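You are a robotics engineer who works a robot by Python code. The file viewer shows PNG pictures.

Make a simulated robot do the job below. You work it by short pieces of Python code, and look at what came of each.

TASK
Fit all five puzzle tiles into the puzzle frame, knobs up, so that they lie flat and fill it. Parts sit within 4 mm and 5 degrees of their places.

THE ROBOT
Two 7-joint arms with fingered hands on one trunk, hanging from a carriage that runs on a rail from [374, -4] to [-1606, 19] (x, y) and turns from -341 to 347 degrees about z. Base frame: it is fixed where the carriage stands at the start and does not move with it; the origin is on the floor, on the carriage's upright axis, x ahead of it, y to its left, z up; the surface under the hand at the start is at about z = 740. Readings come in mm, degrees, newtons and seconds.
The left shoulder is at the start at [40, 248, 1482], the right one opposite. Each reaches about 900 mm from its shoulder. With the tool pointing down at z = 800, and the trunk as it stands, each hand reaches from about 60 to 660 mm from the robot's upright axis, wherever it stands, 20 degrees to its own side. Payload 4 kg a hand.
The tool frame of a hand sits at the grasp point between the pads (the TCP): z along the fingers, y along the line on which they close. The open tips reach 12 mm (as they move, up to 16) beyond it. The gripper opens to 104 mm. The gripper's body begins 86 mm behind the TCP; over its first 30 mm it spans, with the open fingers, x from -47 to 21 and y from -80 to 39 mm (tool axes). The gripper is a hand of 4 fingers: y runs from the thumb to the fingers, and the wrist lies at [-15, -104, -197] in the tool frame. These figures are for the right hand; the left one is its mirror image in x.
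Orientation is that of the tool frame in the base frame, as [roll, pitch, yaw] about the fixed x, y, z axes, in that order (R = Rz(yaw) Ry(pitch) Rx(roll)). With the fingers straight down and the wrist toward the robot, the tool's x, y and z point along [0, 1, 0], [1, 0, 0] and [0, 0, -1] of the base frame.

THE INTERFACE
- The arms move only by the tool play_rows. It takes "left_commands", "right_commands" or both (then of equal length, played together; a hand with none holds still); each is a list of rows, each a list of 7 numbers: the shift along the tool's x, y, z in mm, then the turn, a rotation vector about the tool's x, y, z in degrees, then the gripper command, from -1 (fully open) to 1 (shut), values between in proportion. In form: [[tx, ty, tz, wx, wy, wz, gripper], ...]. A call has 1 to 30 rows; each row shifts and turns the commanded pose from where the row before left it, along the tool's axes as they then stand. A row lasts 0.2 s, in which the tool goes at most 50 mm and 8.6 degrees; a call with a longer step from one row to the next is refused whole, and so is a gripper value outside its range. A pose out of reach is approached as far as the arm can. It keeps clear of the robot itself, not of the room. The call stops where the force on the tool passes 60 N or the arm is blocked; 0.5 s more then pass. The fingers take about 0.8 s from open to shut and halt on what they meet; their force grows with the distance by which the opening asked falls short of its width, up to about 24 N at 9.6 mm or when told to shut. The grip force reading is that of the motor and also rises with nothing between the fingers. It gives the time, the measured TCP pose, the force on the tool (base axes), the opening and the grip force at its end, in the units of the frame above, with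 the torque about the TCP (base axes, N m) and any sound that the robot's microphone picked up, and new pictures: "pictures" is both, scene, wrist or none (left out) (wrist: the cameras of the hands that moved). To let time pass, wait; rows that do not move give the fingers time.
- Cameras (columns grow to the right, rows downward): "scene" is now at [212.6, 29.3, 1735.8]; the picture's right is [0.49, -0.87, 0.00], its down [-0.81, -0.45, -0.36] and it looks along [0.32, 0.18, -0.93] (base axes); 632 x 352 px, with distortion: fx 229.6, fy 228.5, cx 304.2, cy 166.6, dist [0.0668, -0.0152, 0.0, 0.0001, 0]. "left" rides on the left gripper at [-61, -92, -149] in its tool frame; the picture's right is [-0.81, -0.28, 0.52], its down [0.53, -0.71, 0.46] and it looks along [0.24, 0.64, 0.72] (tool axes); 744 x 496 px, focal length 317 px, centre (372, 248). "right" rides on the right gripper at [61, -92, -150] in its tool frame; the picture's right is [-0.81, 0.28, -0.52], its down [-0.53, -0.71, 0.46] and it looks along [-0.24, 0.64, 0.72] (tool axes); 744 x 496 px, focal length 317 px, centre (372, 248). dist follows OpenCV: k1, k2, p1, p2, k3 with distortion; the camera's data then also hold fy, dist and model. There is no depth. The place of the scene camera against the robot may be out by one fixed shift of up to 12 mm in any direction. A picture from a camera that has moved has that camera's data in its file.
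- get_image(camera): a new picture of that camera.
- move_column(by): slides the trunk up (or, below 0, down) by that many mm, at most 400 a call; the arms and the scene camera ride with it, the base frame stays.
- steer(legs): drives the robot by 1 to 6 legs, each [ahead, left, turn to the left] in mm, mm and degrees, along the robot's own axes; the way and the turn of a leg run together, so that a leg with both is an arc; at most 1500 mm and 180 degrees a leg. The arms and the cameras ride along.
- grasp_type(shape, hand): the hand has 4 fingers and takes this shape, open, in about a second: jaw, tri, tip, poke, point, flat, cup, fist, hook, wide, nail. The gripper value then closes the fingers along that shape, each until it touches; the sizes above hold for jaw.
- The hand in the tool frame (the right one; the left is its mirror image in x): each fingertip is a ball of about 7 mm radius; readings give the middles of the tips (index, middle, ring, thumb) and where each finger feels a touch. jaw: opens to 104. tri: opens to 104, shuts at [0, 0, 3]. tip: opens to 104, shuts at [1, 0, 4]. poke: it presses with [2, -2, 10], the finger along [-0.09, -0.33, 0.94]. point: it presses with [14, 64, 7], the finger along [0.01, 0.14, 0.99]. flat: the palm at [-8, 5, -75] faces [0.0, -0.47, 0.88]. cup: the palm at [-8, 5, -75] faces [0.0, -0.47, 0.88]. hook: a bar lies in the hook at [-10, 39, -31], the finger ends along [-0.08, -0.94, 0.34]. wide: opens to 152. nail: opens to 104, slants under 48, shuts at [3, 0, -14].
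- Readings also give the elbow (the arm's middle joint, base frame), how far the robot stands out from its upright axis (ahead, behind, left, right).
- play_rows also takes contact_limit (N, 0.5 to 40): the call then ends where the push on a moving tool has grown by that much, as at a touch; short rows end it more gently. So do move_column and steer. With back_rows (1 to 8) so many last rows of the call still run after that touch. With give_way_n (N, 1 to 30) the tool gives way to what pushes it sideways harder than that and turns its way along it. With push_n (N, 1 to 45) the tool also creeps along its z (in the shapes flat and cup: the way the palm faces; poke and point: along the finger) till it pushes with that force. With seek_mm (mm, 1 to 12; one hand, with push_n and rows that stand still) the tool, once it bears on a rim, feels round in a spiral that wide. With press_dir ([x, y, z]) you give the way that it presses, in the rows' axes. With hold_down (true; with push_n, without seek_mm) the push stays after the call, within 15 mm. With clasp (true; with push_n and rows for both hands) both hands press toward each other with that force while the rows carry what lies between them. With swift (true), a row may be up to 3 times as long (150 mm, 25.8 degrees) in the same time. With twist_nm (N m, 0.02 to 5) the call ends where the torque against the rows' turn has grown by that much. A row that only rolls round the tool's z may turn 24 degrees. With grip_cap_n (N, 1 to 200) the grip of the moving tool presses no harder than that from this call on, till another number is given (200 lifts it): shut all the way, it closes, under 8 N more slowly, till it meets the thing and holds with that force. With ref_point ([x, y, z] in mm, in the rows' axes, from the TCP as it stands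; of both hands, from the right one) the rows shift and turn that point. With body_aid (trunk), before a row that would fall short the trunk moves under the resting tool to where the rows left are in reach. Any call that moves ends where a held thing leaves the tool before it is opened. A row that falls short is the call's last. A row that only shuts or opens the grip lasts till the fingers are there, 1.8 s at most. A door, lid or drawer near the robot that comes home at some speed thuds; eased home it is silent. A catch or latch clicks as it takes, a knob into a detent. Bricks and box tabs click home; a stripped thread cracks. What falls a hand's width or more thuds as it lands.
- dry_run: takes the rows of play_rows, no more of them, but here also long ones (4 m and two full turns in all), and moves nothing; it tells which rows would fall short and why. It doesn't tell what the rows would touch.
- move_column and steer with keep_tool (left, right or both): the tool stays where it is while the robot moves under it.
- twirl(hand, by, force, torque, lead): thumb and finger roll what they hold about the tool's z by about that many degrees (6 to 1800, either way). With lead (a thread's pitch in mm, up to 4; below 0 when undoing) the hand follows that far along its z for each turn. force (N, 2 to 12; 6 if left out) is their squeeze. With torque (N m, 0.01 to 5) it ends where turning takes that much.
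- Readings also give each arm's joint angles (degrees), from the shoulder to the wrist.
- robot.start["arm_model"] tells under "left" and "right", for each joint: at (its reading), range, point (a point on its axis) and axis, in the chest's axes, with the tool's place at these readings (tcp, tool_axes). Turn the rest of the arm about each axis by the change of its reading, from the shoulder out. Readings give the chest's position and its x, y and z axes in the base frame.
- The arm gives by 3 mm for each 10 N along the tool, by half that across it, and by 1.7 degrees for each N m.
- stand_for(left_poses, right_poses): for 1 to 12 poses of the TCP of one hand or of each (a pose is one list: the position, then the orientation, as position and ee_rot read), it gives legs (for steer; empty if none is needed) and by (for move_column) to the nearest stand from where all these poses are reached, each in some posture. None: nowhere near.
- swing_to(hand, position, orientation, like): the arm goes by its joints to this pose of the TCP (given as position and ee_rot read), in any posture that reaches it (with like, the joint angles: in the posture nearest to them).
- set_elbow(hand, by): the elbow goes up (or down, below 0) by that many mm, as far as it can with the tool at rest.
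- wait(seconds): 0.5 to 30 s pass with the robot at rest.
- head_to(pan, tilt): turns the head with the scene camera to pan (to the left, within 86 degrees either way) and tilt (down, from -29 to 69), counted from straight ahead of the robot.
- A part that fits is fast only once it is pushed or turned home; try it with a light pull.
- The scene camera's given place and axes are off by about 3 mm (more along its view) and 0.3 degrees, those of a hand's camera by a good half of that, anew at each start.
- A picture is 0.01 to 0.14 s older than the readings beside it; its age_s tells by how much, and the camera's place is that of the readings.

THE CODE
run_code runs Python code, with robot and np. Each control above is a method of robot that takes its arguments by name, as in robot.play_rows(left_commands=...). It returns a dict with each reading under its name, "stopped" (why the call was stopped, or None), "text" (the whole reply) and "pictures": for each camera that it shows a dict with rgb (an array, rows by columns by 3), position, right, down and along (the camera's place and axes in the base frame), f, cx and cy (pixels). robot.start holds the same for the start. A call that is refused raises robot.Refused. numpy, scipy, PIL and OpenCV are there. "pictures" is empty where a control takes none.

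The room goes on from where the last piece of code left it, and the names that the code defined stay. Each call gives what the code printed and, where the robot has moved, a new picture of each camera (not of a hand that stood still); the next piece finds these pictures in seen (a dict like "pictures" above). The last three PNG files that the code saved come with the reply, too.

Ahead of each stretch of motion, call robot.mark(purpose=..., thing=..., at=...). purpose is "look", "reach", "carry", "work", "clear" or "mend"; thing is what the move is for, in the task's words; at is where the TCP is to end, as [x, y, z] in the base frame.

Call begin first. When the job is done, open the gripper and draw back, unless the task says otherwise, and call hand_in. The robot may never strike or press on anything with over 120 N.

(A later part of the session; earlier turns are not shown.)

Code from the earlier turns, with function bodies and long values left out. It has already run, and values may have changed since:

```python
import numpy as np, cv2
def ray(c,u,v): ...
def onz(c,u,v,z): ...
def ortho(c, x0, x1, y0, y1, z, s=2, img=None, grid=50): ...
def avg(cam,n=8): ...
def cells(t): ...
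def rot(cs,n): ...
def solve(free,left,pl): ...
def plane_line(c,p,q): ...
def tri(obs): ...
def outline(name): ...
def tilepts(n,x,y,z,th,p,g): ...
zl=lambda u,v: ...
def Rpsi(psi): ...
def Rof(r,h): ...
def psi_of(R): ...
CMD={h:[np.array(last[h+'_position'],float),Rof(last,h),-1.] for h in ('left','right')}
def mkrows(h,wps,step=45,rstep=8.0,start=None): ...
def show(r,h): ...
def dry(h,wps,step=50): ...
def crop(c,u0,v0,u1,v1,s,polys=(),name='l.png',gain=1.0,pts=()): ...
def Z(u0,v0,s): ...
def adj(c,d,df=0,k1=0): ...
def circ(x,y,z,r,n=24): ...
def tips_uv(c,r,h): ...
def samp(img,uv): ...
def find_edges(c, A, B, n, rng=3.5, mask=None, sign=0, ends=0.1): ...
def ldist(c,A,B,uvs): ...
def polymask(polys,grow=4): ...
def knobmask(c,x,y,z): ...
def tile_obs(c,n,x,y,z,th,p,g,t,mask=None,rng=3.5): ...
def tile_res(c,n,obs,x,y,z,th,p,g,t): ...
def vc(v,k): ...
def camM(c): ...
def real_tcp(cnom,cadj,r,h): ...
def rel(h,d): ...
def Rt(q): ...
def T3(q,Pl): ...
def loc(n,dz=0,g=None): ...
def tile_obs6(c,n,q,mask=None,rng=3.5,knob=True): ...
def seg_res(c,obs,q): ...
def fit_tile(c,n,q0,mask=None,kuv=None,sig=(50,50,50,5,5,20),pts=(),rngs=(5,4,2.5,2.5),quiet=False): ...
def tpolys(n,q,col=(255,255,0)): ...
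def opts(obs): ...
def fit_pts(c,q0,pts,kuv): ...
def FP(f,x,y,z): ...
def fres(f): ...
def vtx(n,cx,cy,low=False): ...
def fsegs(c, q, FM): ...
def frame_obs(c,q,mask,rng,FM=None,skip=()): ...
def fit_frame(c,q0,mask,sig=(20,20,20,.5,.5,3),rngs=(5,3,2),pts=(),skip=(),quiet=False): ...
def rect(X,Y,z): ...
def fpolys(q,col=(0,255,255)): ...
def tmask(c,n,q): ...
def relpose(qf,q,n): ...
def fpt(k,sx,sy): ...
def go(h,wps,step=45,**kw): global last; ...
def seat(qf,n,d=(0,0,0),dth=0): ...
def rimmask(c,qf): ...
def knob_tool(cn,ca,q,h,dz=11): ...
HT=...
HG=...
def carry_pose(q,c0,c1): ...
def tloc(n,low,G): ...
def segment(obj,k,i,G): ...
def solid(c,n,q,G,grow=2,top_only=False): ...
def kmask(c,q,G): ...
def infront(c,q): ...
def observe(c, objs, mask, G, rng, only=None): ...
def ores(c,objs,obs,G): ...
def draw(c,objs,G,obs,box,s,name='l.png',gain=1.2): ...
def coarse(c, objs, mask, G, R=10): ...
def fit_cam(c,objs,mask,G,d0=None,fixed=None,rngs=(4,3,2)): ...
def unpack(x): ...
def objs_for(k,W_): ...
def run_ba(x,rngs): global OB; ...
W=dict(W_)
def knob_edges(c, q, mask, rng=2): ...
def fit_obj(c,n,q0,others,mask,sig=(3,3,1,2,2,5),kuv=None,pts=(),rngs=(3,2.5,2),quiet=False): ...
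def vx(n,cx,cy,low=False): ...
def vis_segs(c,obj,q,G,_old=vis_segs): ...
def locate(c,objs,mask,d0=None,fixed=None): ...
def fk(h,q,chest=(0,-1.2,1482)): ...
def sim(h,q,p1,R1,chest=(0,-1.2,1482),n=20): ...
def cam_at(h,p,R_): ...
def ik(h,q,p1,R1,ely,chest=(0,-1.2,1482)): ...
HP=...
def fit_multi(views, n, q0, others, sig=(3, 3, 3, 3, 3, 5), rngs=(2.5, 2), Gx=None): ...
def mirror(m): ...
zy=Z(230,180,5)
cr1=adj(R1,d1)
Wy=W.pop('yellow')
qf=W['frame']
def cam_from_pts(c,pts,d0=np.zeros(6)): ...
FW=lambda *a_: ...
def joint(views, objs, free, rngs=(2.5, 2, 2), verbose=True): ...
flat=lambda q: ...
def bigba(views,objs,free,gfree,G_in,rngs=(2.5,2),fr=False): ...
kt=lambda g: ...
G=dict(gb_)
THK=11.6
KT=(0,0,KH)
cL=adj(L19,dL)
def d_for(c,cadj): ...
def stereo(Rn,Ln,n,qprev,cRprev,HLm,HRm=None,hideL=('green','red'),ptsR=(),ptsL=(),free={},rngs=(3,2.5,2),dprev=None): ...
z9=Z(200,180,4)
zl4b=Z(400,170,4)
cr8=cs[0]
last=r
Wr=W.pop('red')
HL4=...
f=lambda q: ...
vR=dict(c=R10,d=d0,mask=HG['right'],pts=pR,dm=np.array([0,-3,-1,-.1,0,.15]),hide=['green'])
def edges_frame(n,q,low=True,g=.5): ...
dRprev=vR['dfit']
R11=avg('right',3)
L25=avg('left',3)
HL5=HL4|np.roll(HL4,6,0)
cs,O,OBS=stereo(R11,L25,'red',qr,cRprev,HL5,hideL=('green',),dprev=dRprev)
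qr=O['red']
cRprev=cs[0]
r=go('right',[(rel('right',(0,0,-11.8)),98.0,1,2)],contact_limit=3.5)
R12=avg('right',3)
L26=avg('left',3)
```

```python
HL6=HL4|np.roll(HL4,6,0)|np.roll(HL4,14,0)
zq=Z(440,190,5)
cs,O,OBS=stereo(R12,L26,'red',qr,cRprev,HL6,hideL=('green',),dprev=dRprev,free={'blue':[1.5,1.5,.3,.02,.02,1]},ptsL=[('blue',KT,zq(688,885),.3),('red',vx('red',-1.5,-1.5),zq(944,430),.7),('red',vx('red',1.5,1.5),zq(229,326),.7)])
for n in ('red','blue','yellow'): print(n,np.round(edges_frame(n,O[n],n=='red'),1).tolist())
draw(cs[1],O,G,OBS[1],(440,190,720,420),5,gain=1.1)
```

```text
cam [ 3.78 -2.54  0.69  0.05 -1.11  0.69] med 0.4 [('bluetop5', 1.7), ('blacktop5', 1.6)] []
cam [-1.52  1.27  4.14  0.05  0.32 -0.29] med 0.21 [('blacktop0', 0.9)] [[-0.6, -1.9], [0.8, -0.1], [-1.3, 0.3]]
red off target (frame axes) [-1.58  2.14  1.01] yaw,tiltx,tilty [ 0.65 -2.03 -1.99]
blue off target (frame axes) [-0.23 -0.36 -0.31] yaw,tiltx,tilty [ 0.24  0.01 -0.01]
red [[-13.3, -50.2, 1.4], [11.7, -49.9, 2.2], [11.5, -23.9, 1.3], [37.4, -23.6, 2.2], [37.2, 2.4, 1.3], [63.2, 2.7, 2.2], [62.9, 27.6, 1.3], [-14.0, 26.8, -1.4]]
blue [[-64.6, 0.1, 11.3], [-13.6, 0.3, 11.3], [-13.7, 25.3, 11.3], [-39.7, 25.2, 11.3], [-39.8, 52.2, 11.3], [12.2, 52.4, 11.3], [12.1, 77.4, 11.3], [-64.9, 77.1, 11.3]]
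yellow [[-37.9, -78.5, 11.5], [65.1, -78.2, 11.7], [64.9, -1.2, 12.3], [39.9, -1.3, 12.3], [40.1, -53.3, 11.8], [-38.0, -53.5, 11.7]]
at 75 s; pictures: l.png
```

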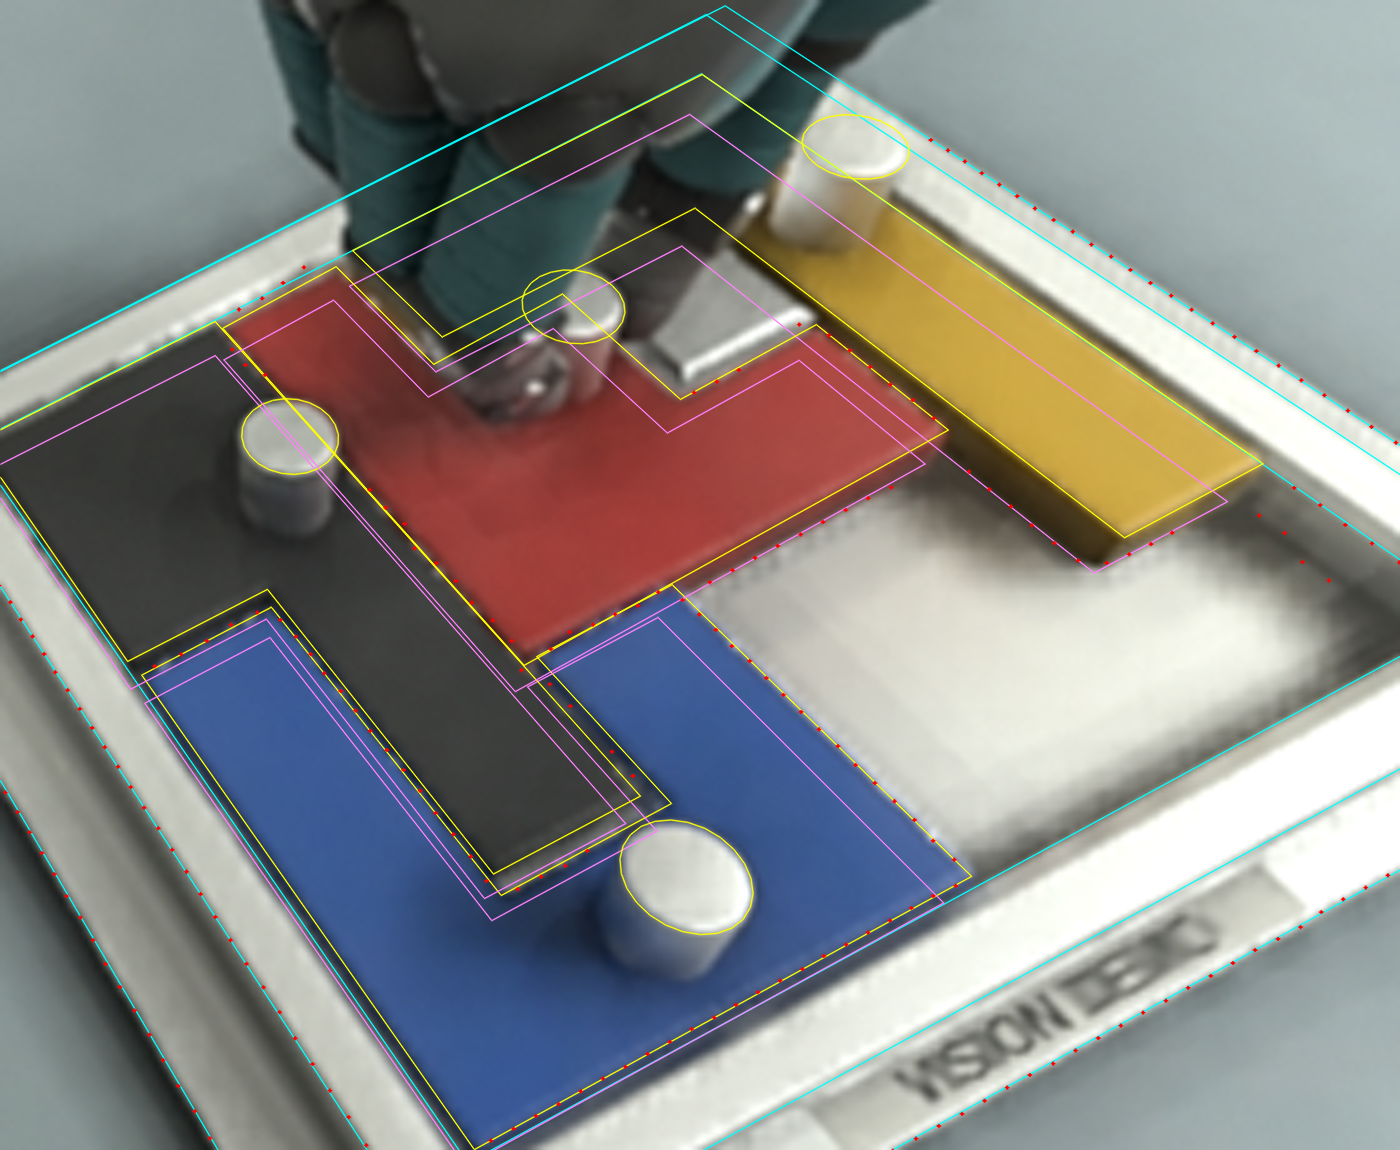

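```python
for pk in (75,85,95):
    q=np.array(last['right_joint angles'])
    for p,psi in (((302,99,810),98),((389,-53,808),pk),((389,-53,765),pk),((389,-53,815),pk),((223,74,812),pk-81),((223,74,772),pk-81)):
        q,el=sim('right',q,p,Rpsi(psi),chest=(0,0,1422)); print(p,psi,np.round(q),np.round(el[-1]),np.round(fk('right',q,(0,0,1422))[2][5]))
    dry('right',[((302,99,810),98),((389,-53,808),pk),((389,-53,765),pk),((389,-53,815),pk),((223,74,812),pk-81),((223,74,772),pk-81)])
```

```text
(302, 99, 810) 98 [  47.   13. -106.   78.   70.  -27.  -32.] [ 269. -295. 1195.] [ 331.   -2. 1007.]
(389, -53, 808) 75 [  46.   34. -101.   84.   67.  -19.  -21.] [ 244. -404. 1220.] [ 376. -158. 1005.]
(389, -53, 765) 75 [  45.   29. -104.   74.   78.  -14.  -33.] [ 245. -378. 1205.] [ 376. -158.  962.]
(389, -53, 815) 75 [  47.   35. -100.   86.   65.  -20.  -20.] [ 244. -407. 1223.] [ 376. -158. 1012.]
(223, 74, 812) -6 [-14.   3. -62.  89. -48. -70.  80.] [ -26. -238. 1103.] [ 118.   70. 1009.]
(223, 74, 772) -6 [-12.   1. -62.  80. -50. -65.  85.] [ -15. -229. 1101.] [118.  70. 969.]
19 every row is in reach
right fingertips at the last pose, as now bent (base frame): [[234.0, 74.0, 769.0], [220.0, 66.0, 831.0], [216.0, 49.0, 838.0], [210.0, 75.0, 770.0]]
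(302, 99, 810) 98 [  47.   13. -106.   78.   70.  -27.  -32.] [ 269. -295. 1195.] [ 331.   -2. 1007.]
(389, -53, 808) 85 [  49.   32. -102.   81.   88.  -23.  -48.] [ 254. -396. 1225.] [ 395. -158. 1005.]
(389, -53, 765) 85 [ 43.  28. -99.  70.  96. -22. -61.] [ 242. -372. 1198.] [ 395. -158.  962.]
(389, -53, 815) 85 [  49.   33. -102.   82.   87.  -23.  -46.] [ 255. -399. 1229.] [ 395. -158. 1012.]
(223, 74, 812) 4 [-12.   7. -65.  91. -44. -65.  73.] [ -14. -262. 1101.] [ 120.   52. 1009.]
(223, 74, 772) 4 [-10.   5. -65.  82. -45. -60.  78.] [  -6. -251. 1099.] [120.  52. 969.]
19 every row is in reach
right fingertips at the last pose, as now bent (base frame): [[234.0, 76.0, 769.0], [221.0, 66.0, 831.0], [220.0, 49.0, 838.0], [210.0, 73.0, 770.0]]
(302, 99, 810) 98 [  47.   13. -106.   78.   70.  -27.  -32.] [ 269. -295. 1195.] [ 331.   -2. 1007.]
(389, -53, 808) 95 [ 48.  31. -99.  77.  98. -30. -67.] [ 255. -387. 1220.] [ 413. -156. 1005.]
(389, -53, 765) 95 [ 42.  26. -96.  66. 103. -31. -77.] [ 244. -361. 1194.] [ 413. -156.  962.]
(389, -53, 815) 95 [ 48.  31. -99.  79.  97. -30. -65.] [ 256. -390. 1224.] [ 413. -156. 1012.]
(223, 74, 812) 14 [-10.  11. -66.  94. -39. -60.  65.] [  -3. -281. 1101.] [ 125.   34. 1009.]
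(223, 74, 772) 14 [ -9.   9. -66.  85. -41. -55.  70.] [   3. -270. 1099.] [125.  34. 969.]
19 every row is in reach
right fingertips at the last pose, as now bent (base frame): [[233.0, 78.0, 769.0], [223.0, 66.0, 831.0], [225.0, 49.0, 838.0], [210.0, 71.0, 770.0]]
at 75 s; pictures: scene
```

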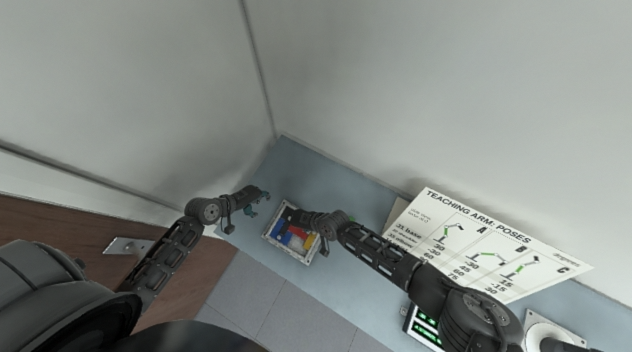

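```python
r=go('right',[(rel('right',(2.6,-0.8,-0.2)),97.6,1,1.4)],contact_limit=3)
robot.mark(purpose='clear',thing='red puzzle tile',at=[305,93,808])
r=go('right',[(rel('right',(0,0,0)),97.6,0.7),(rel('right',(0,0,0.3)),97.6,0.48),(rel('right',(0,0,1)),97.6,0.48),(rel('right',(0,0,14)),97.6,0.48,14),(rel('right',(3,-5,38)),97.4,0.4,25)])
robot.mark(purpose='reach',thing='green puzzle tile',at=[389,-53,765])
r=go('right',[((381,-40,809),95,0.3,35),((389,-53,792),95,0.3,13)])
R13=avg('right',3); R13['r']=r; L27=avg('left',3)
crop(R13,200,180,490,460,4,gain=1.2,name='r.png')
crop(L27,400,170,744,480,4,gain=1.1)
```

```text
right t 75.3 stop None pos [301.7, 98.7, 772.2] rot [179.8, -0.2, -172.2] F [-2.2, 0.5, 2.8] w 12.1 gf 11.0 
  elbow [257.7, -275.1, 1181.4] out [387.0, 211.0, 395.0, 353.0] chest [0.5, -0.3, 1421.8] q [43.3, 10.0, -106.4, 69.3, 76.8, -23.6, -41.3] 
  tips [[1.2, 10.8, 3.3], [-8.5, -1.9, -59.4], [-24.6, -4.9, -66.3], [0.7, -12.5, 2.0]] {'right_touch': [[0.7, 7.1, 2.8], None, None, [0.7, -6.9, 2.2]]}
right t 78.0 stop None pos [303.7, 93.3, 810.4] rot [179.8, 0.1, -172.8] F [0.1, 0.1, 1.0] w 32.5 gf 0.1 
  elbow [269.8, -302.1, 1195.9] out [386.0, 211.0, 395.0, 376.0] chest [0.5, -0.4, 1421.7] q [46.5, 14.5, -105.6, 78.9, 69.3, -26.6, -31.5] 
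  tips [[-0.2, 22.5, 3.7], [-9.0, -4.4, -47.6], [-24.1, -6.8, -56.4], [-0.4, -22.7, 3.5]] {}
right t 79.9 stop None pos [389.1, -51.4, 792.9] rot [179.8, 0.1, -174.8] F [-0.2, -0.3, 1.0] w 36.8 gf 0.0 
  elbow [248.9, -378.8, 1209.1] out [470.0, 211.0, 395.0, 453.0] chest [0.6, -0.3, 1421.8] q [45.2, 29.0, -96.9, 73.6, 99.1, -30.7, -70.7] 
  tips [[-0.2, 25.0, 3.6], [-9.0, -4.4, -47.6], [-24.1, -6.8, -56.4], [0.2, -24.8, 4.1]] {}
at 80 s; pictures: scene, right, r.png, l.png
```

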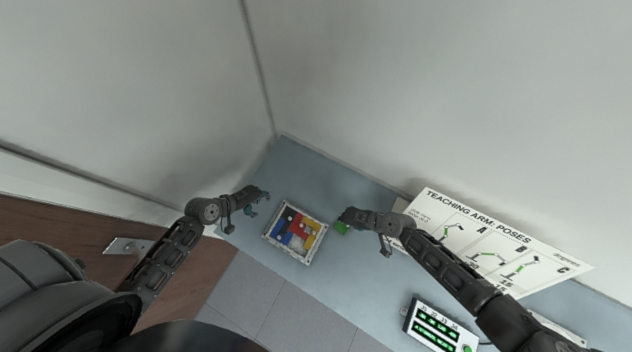

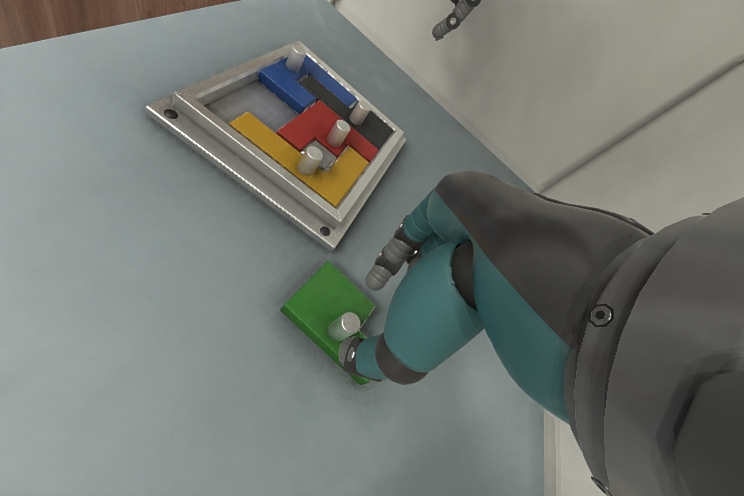

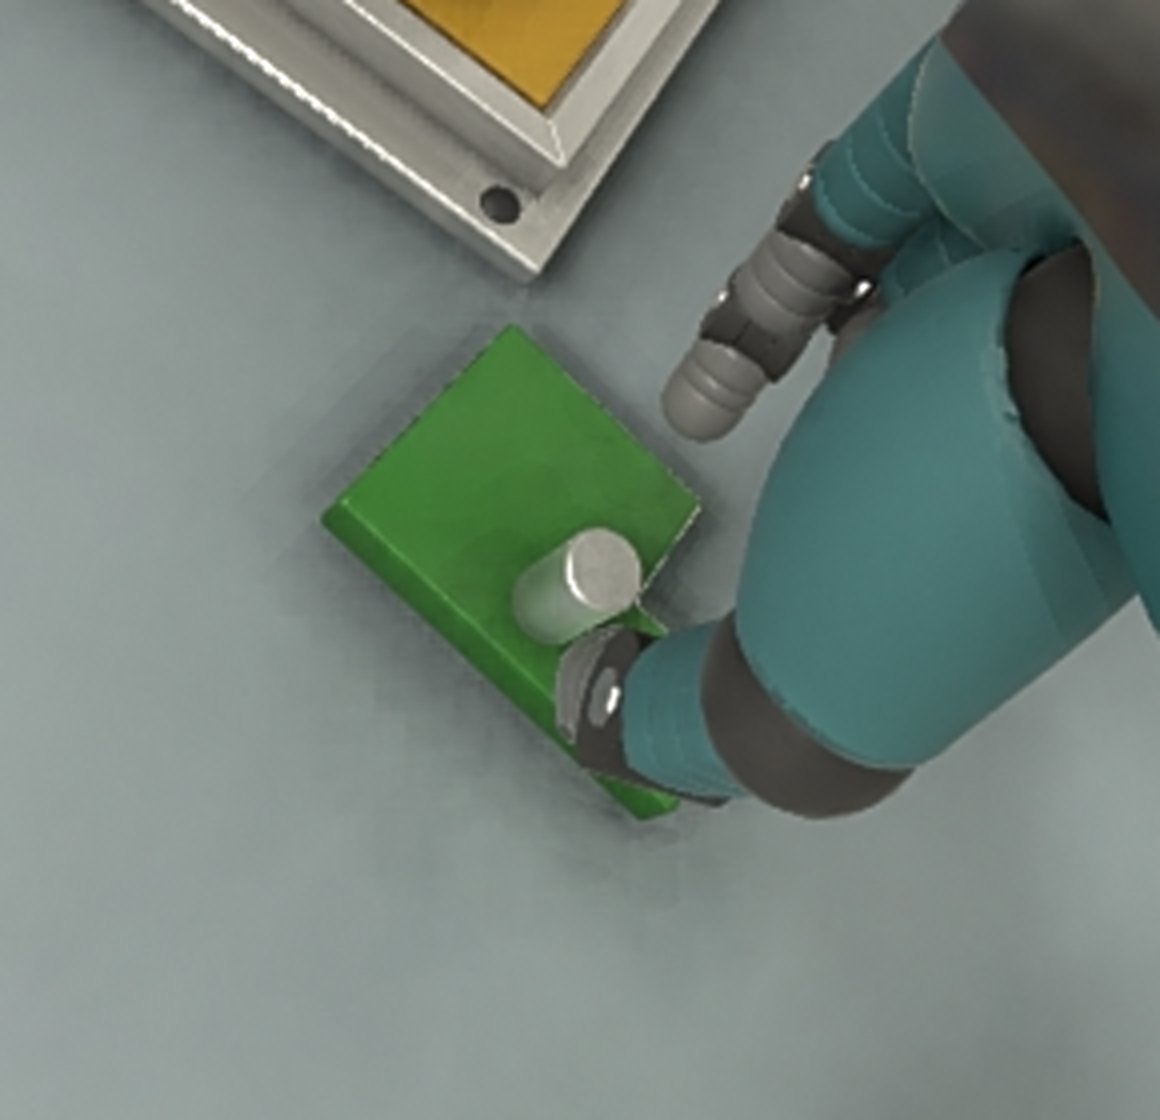

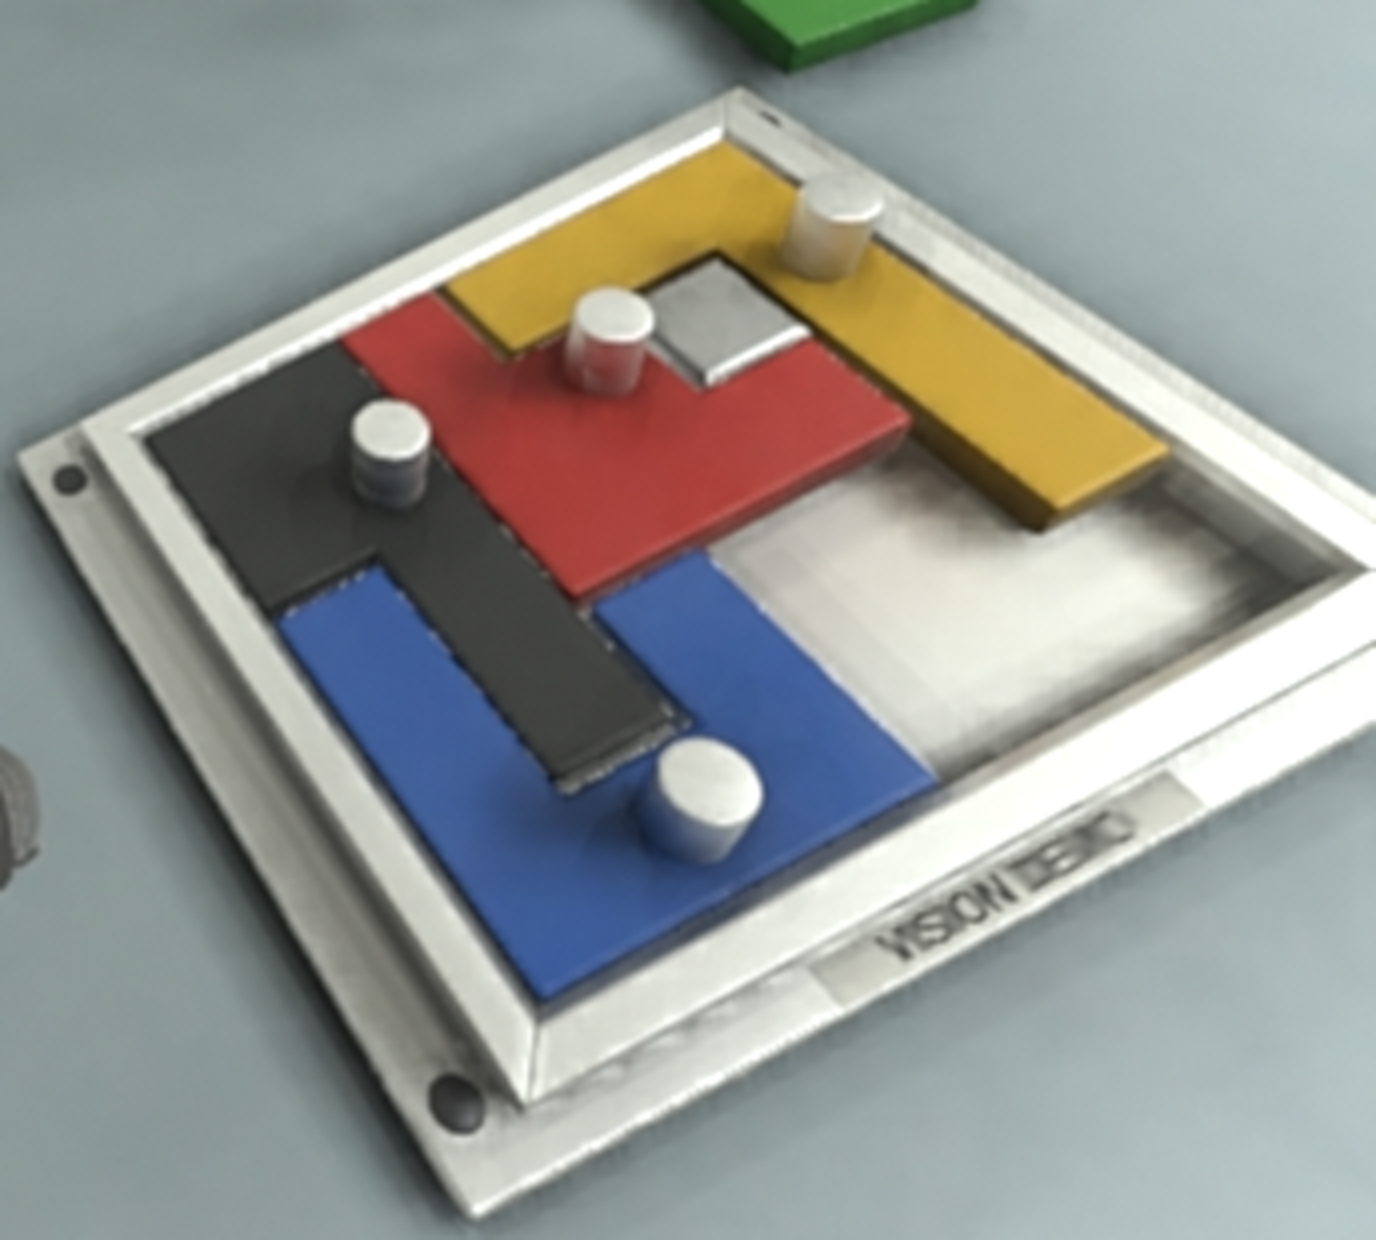

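```python
W['red']=seat(qf,'red',(0.6,1,0)); W['blue']=O['blue']; W['blue'][2]=qf[2]+THK
d0=cam_from_pts(R13,[(T3(W['green'],KT),z9(603,569)),(T3(W['green'],vx('green',1.5,1.5)),z9(512,323)),(T3(W['green'],vx('green',-.5,1.5,1)),z9(320,519)),(FW(G['px'],-G['py'],0),z9(536,275)),(FW(-G['px'],-G['py'],0),(145.5,106.5)),(FW(-G['px'],G['py'],0),(299,41.5))],np.array([0,-3,-1,0,0,0.]))
vR=dict(c=R13,d=d0,mask=HT['right'],pts=[('green',KT,z9(603,569),.3)],dm=np.array([0,-3,-1,-.1,0,.15]))
dl_=d_for(L27,cL); vL=dict(c=L27,d=dl_,mask=HP,hide=['green'],pts=[('yellow',KT,zl4b(843,198),.3),('red',KT,zl4b(614,315),.3),('black',KT,zl4b(391,431),.3),('blue',KT,zl4b(711,785),.3)],dm=dl_,sd=[1,1,1,.15,.15,.15])
F3=[1,1,.5,.02,.02,1]
cs,O,OBS=joint([vR,vL],W,{'yellow':F3,'red':F3,'blue':F3,'black':F3,'green':[2,2,.3,.02,.02,2]})
W=dict(O); cr13=cs[0]
def ktool(c,q,uv=None):
    Mt=np.array([[-.8095,.2752,-.5187],[-.5335,-.7135,.4543],[-.245,.6444,.7243]])
    P_=camM(c).T@(T3(q,KT)-c['position'])
    if uv is not None: P_=np.array([(uv[0]-372)/317,(uv[1]-248)/317,1])*P_[2]
    return np.round(Mt.T@P_+[60.3,-91.7,-148.3],2)
print('yellow',ktool(cr1,Wy),ktool(cr1,Wy,zy(607,696)),'red',ktool(cr8,Wr),ktool(cr8,Wr,z9(616,557)),'green',ktool(cr13,O['green']),ktool(cr13,O['green'],z9(603,569)))
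for n in ('red','blue','yellow'): print(n,np.round(edges_frame(n,O[n],False)[:,:2],1).tolist())
draw(cs[0],O,G,OBS[0],(130,30,420,400),4,name='r.png',gain=1.3)
```

```text
pts [ 3.43 -3.24 -1.4  -0.19 -0.51 -0.02] [-0.4  0.5  0.7 -0.5 -0.5 -0.2  0.6  0.6  0.5 -0.4 -1.   0.1]
cam [ 1.05 -2.34 -2.31 -0.09  0.07  0.3 ] med 0.13 [('greentop2', 1.2), ('yellowtop3', 0.7)] [[-0.3, 0.1]]
cam [-1.04  1.    3.74  0.07  0.26 -0.24] med 0.24 [('bluetop3', -0.7), ('redtop1', 0.6), ('redtop4', 0.9)] [[0.0, 0.0], [0.4, -0.6], [1.5, -1.8], [-0.8, -1.3]]
yellow off target (frame axes) [ 0.18 -0.38  0.31] yaw,tiltx,tilty [ 0.4   0.5  -0.11]
red off target (frame axes) [0.3  1.09 0.99] yaw,tiltx,tilty [0.18 0.   0.  ]
blue off target (frame axes) [-0.33 -0.16  0.28] yaw,tiltx,tilty [ 0.18  0.01 -0.01]
black off target (frame axes) [ 0.26 -0.49  1.3 ] yaw,tiltx,tilty [1.15 0.   0.01]
green off target (frame axes) [ 167.59 -125.13   -6.96] yaw,tiltx,tilty [80.73  0.    0.  ]
yellow [-1.91  2.01 23.68] [-2.3   1.63 23.89] red [-3.02  2.53 23.81] [-3.89  2.38 23.65] green [-3.48  0.88 26.65] [-3.59  0.96 26.54]
red [[-12.1, -50.5], [12.9, -50.5], [12.8, -24.5], [38.8, -24.4], [38.8, 1.6], [64.8, 1.7], [64.7, 26.7], [-12.3, 26.5]]
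blue [[-64.7, 0.3], [-13.7, 0.5], [-13.8, 25.5], [-39.8, 25.4], [-39.9, 52.4], [12.1, 52.5], [12.1, 77.6], [-65.0, 77.3]]
yellow [[-38.2, -78.3], [64.8, -77.6], [64.2, -0.6], [39.2, -0.8], [39.6, -52.8], [-38.4, -53.3]]
at 80 s; pictures: r.png
```

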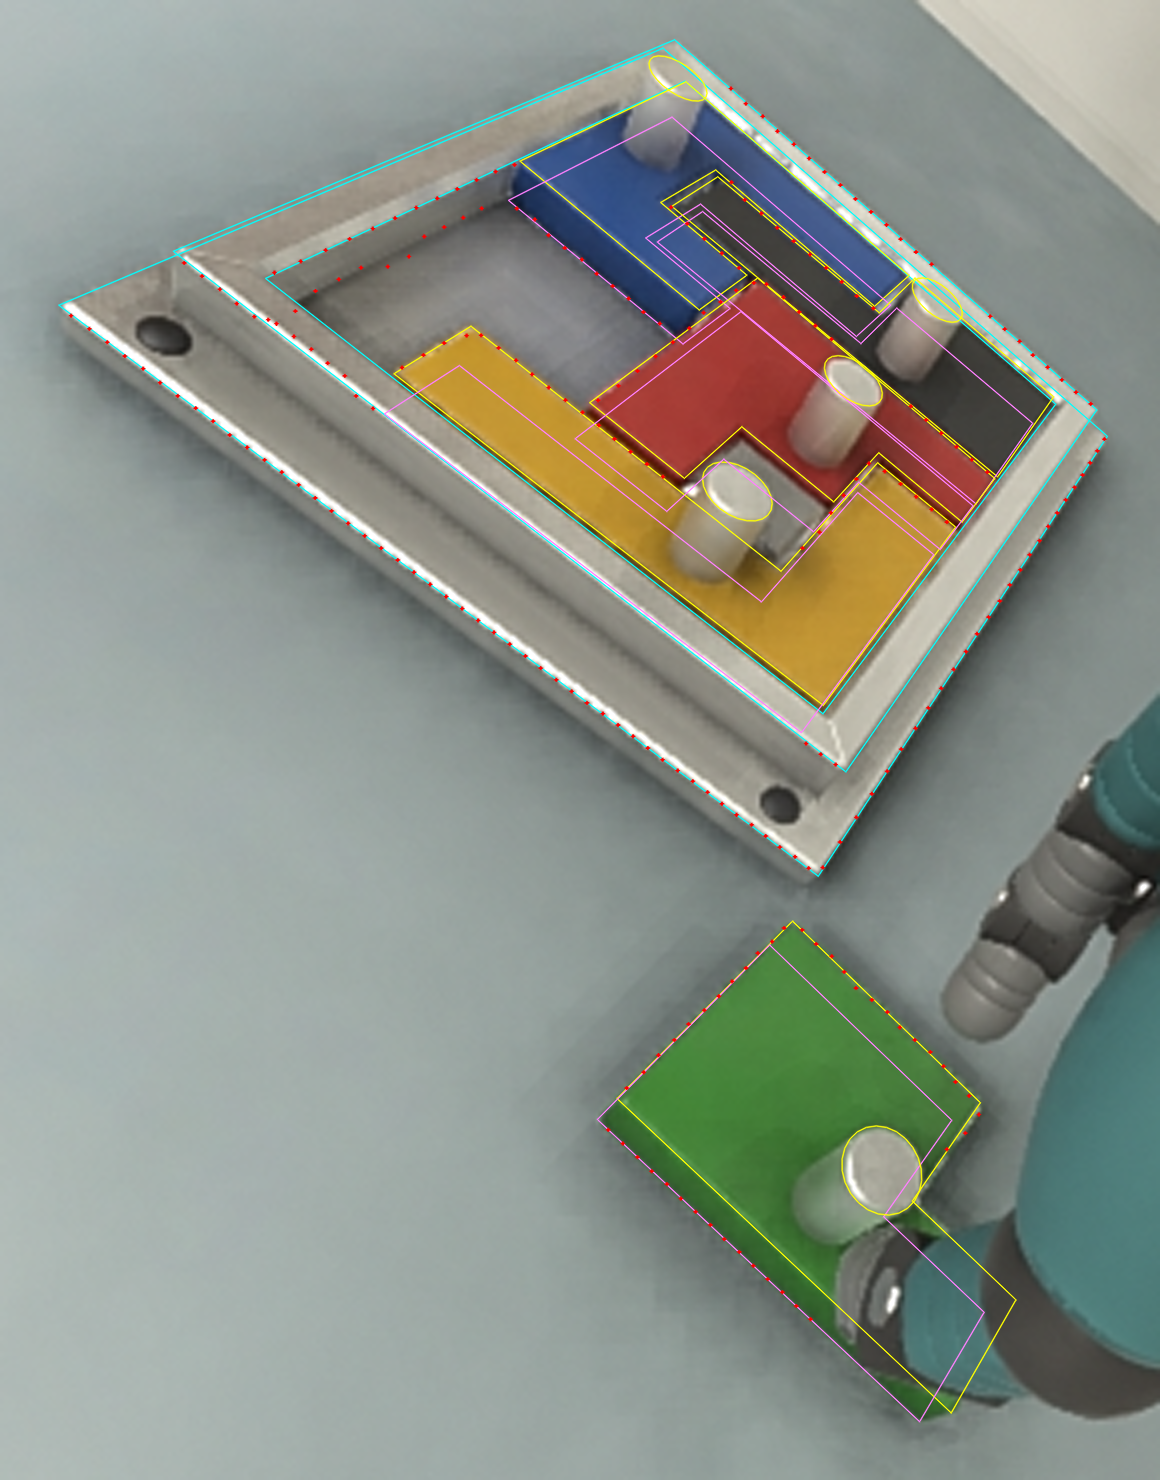

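```python
r=go('right',[(rel('right',(1.1,0,-14)),95,0.4,15),(rel('right',(1.1,0,-28.5)),95,0.45,8)])
r=robot.play_rows(right_commands=[[0,0,0,0,0,0,1.0]]*3,grip_cap_n=11); last=r; CMD['right'][2]=1.0; show(r,'right')
R14=avg('right',3); R14['r']=r
crop(R14,220,200,460,420,5,gain=1.3)
```

```text
right t 81.0 stop None pos [389.5, -51.5, 764.5] rot [179.8, 0.1, -174.8] F [0.2, -0.4, 0.7] w 26.1 gf 0.1 
  elbow [241.4, -360.0, 1191.7] out [468.0, 211.0, 395.0, 431.0] chest [0.7, -0.4, 1421.9] q [41.2, 25.3, -93.8, 65.7, 102.2, -31.4, -78.2] 
  tips [[0.7, 16.2, 3.2], [-9.5, -2.8, -48.2], [-25.1, -6.8, -57.4], [0.8, -17.5, 2.0]] {'right_touch': [[5.0, 17.7, 12.2], None, None, None]}
right t 82.5 stop None pos [389.8, -51.3, 764.7] rot [179.5, 0.1, -174.8] F [1.2, 1.0, 2.2] w 12.1 gf 11.3 
  elbow [241.4, -360.0, 1191.7] out [468.0, 210.0, 395.0, 431.0] chest [0.7, -0.3, 1421.8] q [41.2, 25.3, -93.8, 65.7, 102.2, -31.5, -78.3] 
  tips [[1.7, 8.2, 3.9], [-8.9, -2.7, -50.5], [-25.0, -7.1, -58.4], [0.2, -15.6, 1.8]] {'right_touch': [[2.1, 6.5, 6.0], None, None, [0.6, -9.4, 1.5]]}
at 82 s; pictures: scene, right, l.png
```

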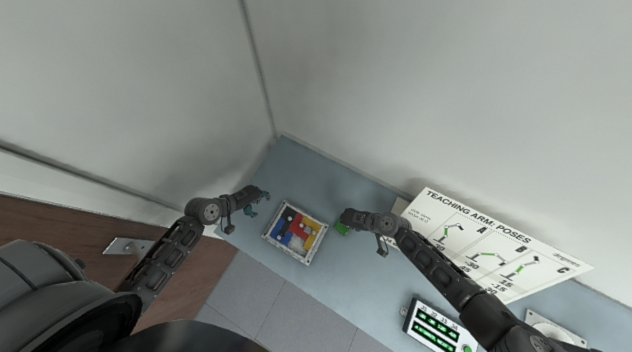

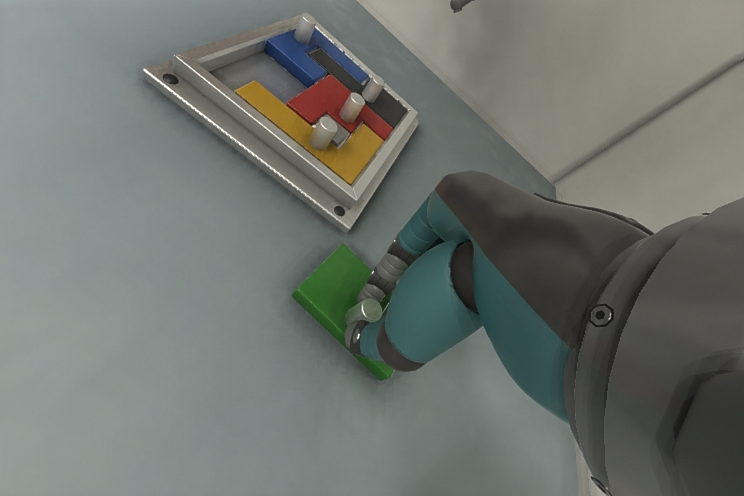

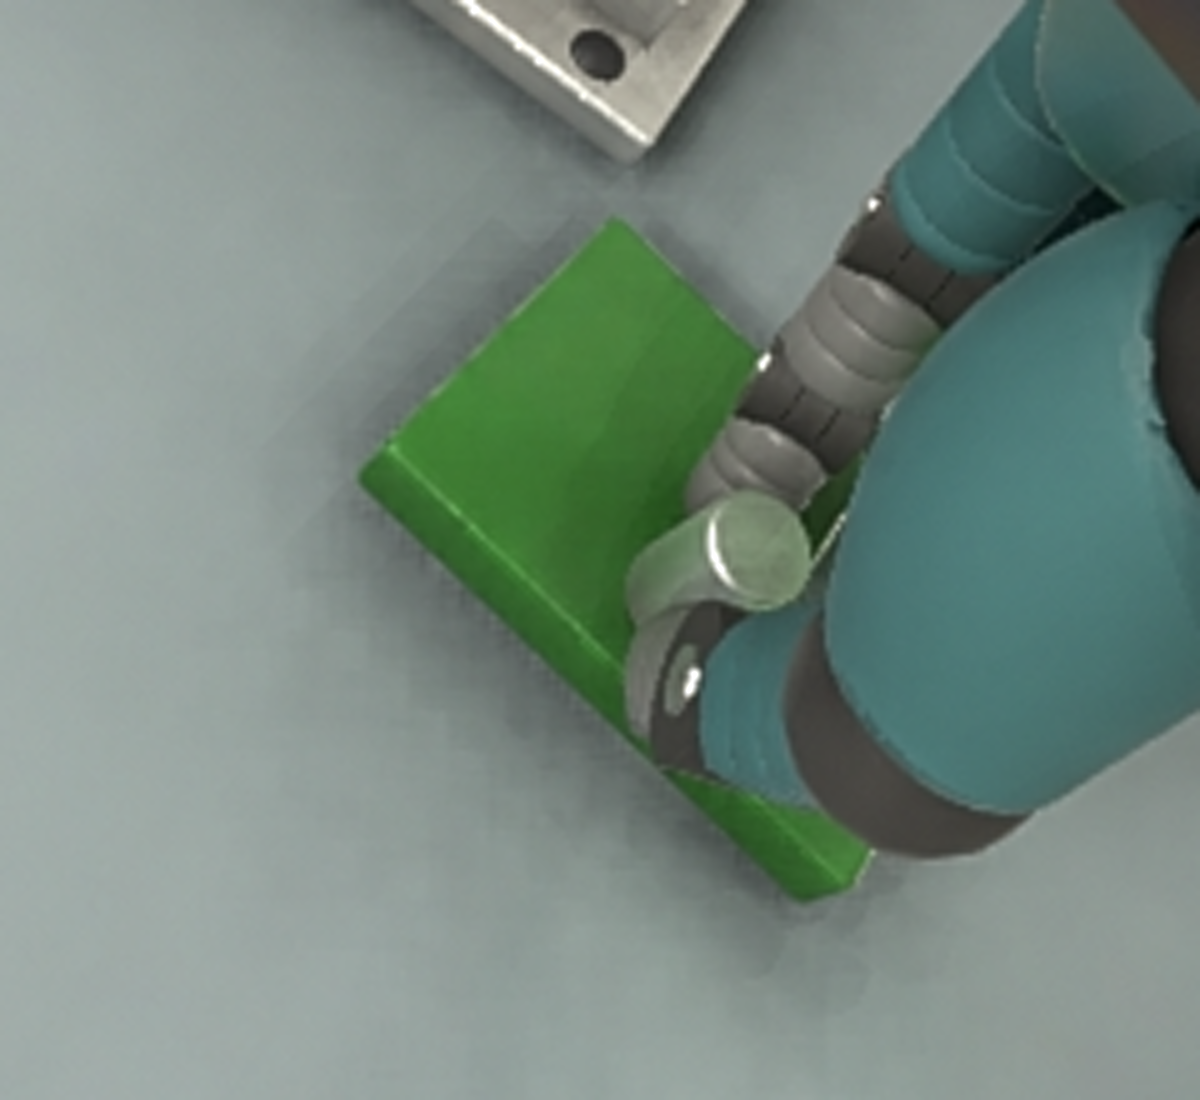

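```python
zg=Z(220,200,5)
HGg=HG['right']|polymask([[(345,320),(346,352),(382,363),(405,373),(430,360),(400,300)]],3)
d0=cam_from_pts(R14,[(FW(G['px'],-G['py'],0),zg(645,152)),(FW(-G['px'],-G['py'],0),(142,69.5)),(FW(G['px'],G['py'],0),(419,123))],np.array([1,-2.3,-2.3,-.1,0.07,.3]))
vR=dict(c=R14,d=d0,mask=HGg,pts=[('green',KT,zg(759,550),.3),('green',vx('green',1.5,1.5),zg(616,216),.7),('green',vx('green',-.5,1.5,1),zg(358,479),.7),('green',vx('green',-.5,-1.5,1),zg(803,902),.7)],dm=np.array([1,-2.3,-2.3,-.1,0.07,.3]))
cs,O,OBS=joint([vR],W,{'green':[3,3,.5,.5,.5,4]},rngs=(4,3,2))
qg=O['green']; cr14=cs[0]; print(np.round(qg,2),CMD['right'][0],ktool(cr14,qg))
dry('right',[((390,-53,812),95),((236,64,813),19),((227,74,790),14)])
```

```text
pts [-0.42 -1.78 -2.43  0.37  0.36  0.13] [-0.1 -0.  -0.   0.   0.1 -0.1]
cam [ 0.24 -3.37 -1.63 -0.04  0.04  0.17] med 0.19 [('bluetop2', 0.7), ('blacktop5', -0.9), ('yellowtop1', 1.6), ('yellowtop3', 0.7)] [[0.1, -0.4], [0.3, -0.2], [-0.7, 0.2], [-0.4, 0.5]]
green off target (frame axes) [ 168.12 -126.42   -7.21] yaw,tiltx,tilty [80.67  0.22  0.11]
[389.27 -51.68 749.59   0.22   0.11  79.82] [390.1 -53.  763.5] [-2.24 -1.06 -2.55]
12 every row is in reach
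right fingertips at the last pose, as now bent (base frame): [[234.0, 77.0, 786.0], [226.0, 65.0, 840.0], [226.0, 48.0, 848.0], [212.0, 71.0, 788.0]]
at 82 s; pictures: scene
```

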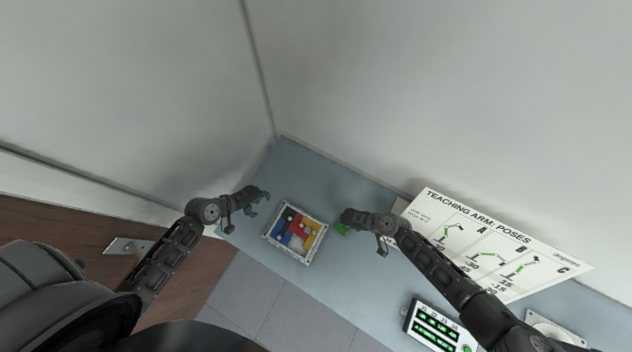

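```python
robot.mark(purpose='carry',thing='green puzzle tile',at=[226,74,772])
r=go('right',[(rel('right',(0,0,10)),95,1,10),(rel('right',(-8,6,48)),88,1,40),((238,65,813),21,1,25),((225.9,74.2,807),14.3,1,17),((225.9,74.2,788),14.3,1,7)])
R15=avg('right',3); R15['r']=r; L28=avg('left',3)
crop(R15,100,100,500,450,3,gain=1.3,name='r.png')
crop(L28,420,150,744,450,4,gain=1.2)
```

```text
right t 86.0 stop None pos [226.6, 73.2, 787.0] rot [-179.7, -0.1, 104.4] F [-0.5, -0.5, -1.1] w 9.8 gf 10.9 
  elbow [1.3, -269.8, 1100.8] out [335.0, 211.0, 395.0, 346.0] chest [0.6, -0.4, 1421.5] q [-9.8, 9.4, -64.7, 88.5, -39.3, -56.4, 66.1] 
  tips [[1.6, 8.3, 3.6], [-7.6, -2.1, -58.2], [-24.9, -3.7, -65.9], [0.1, -13.0, 1.9]] {'right_touch': [[1.3, 5.7, 3.8], None, None, [0.6, -8.6, 2.3]]}
at 86 s; pictures: scene, right, r.png, l.png
```

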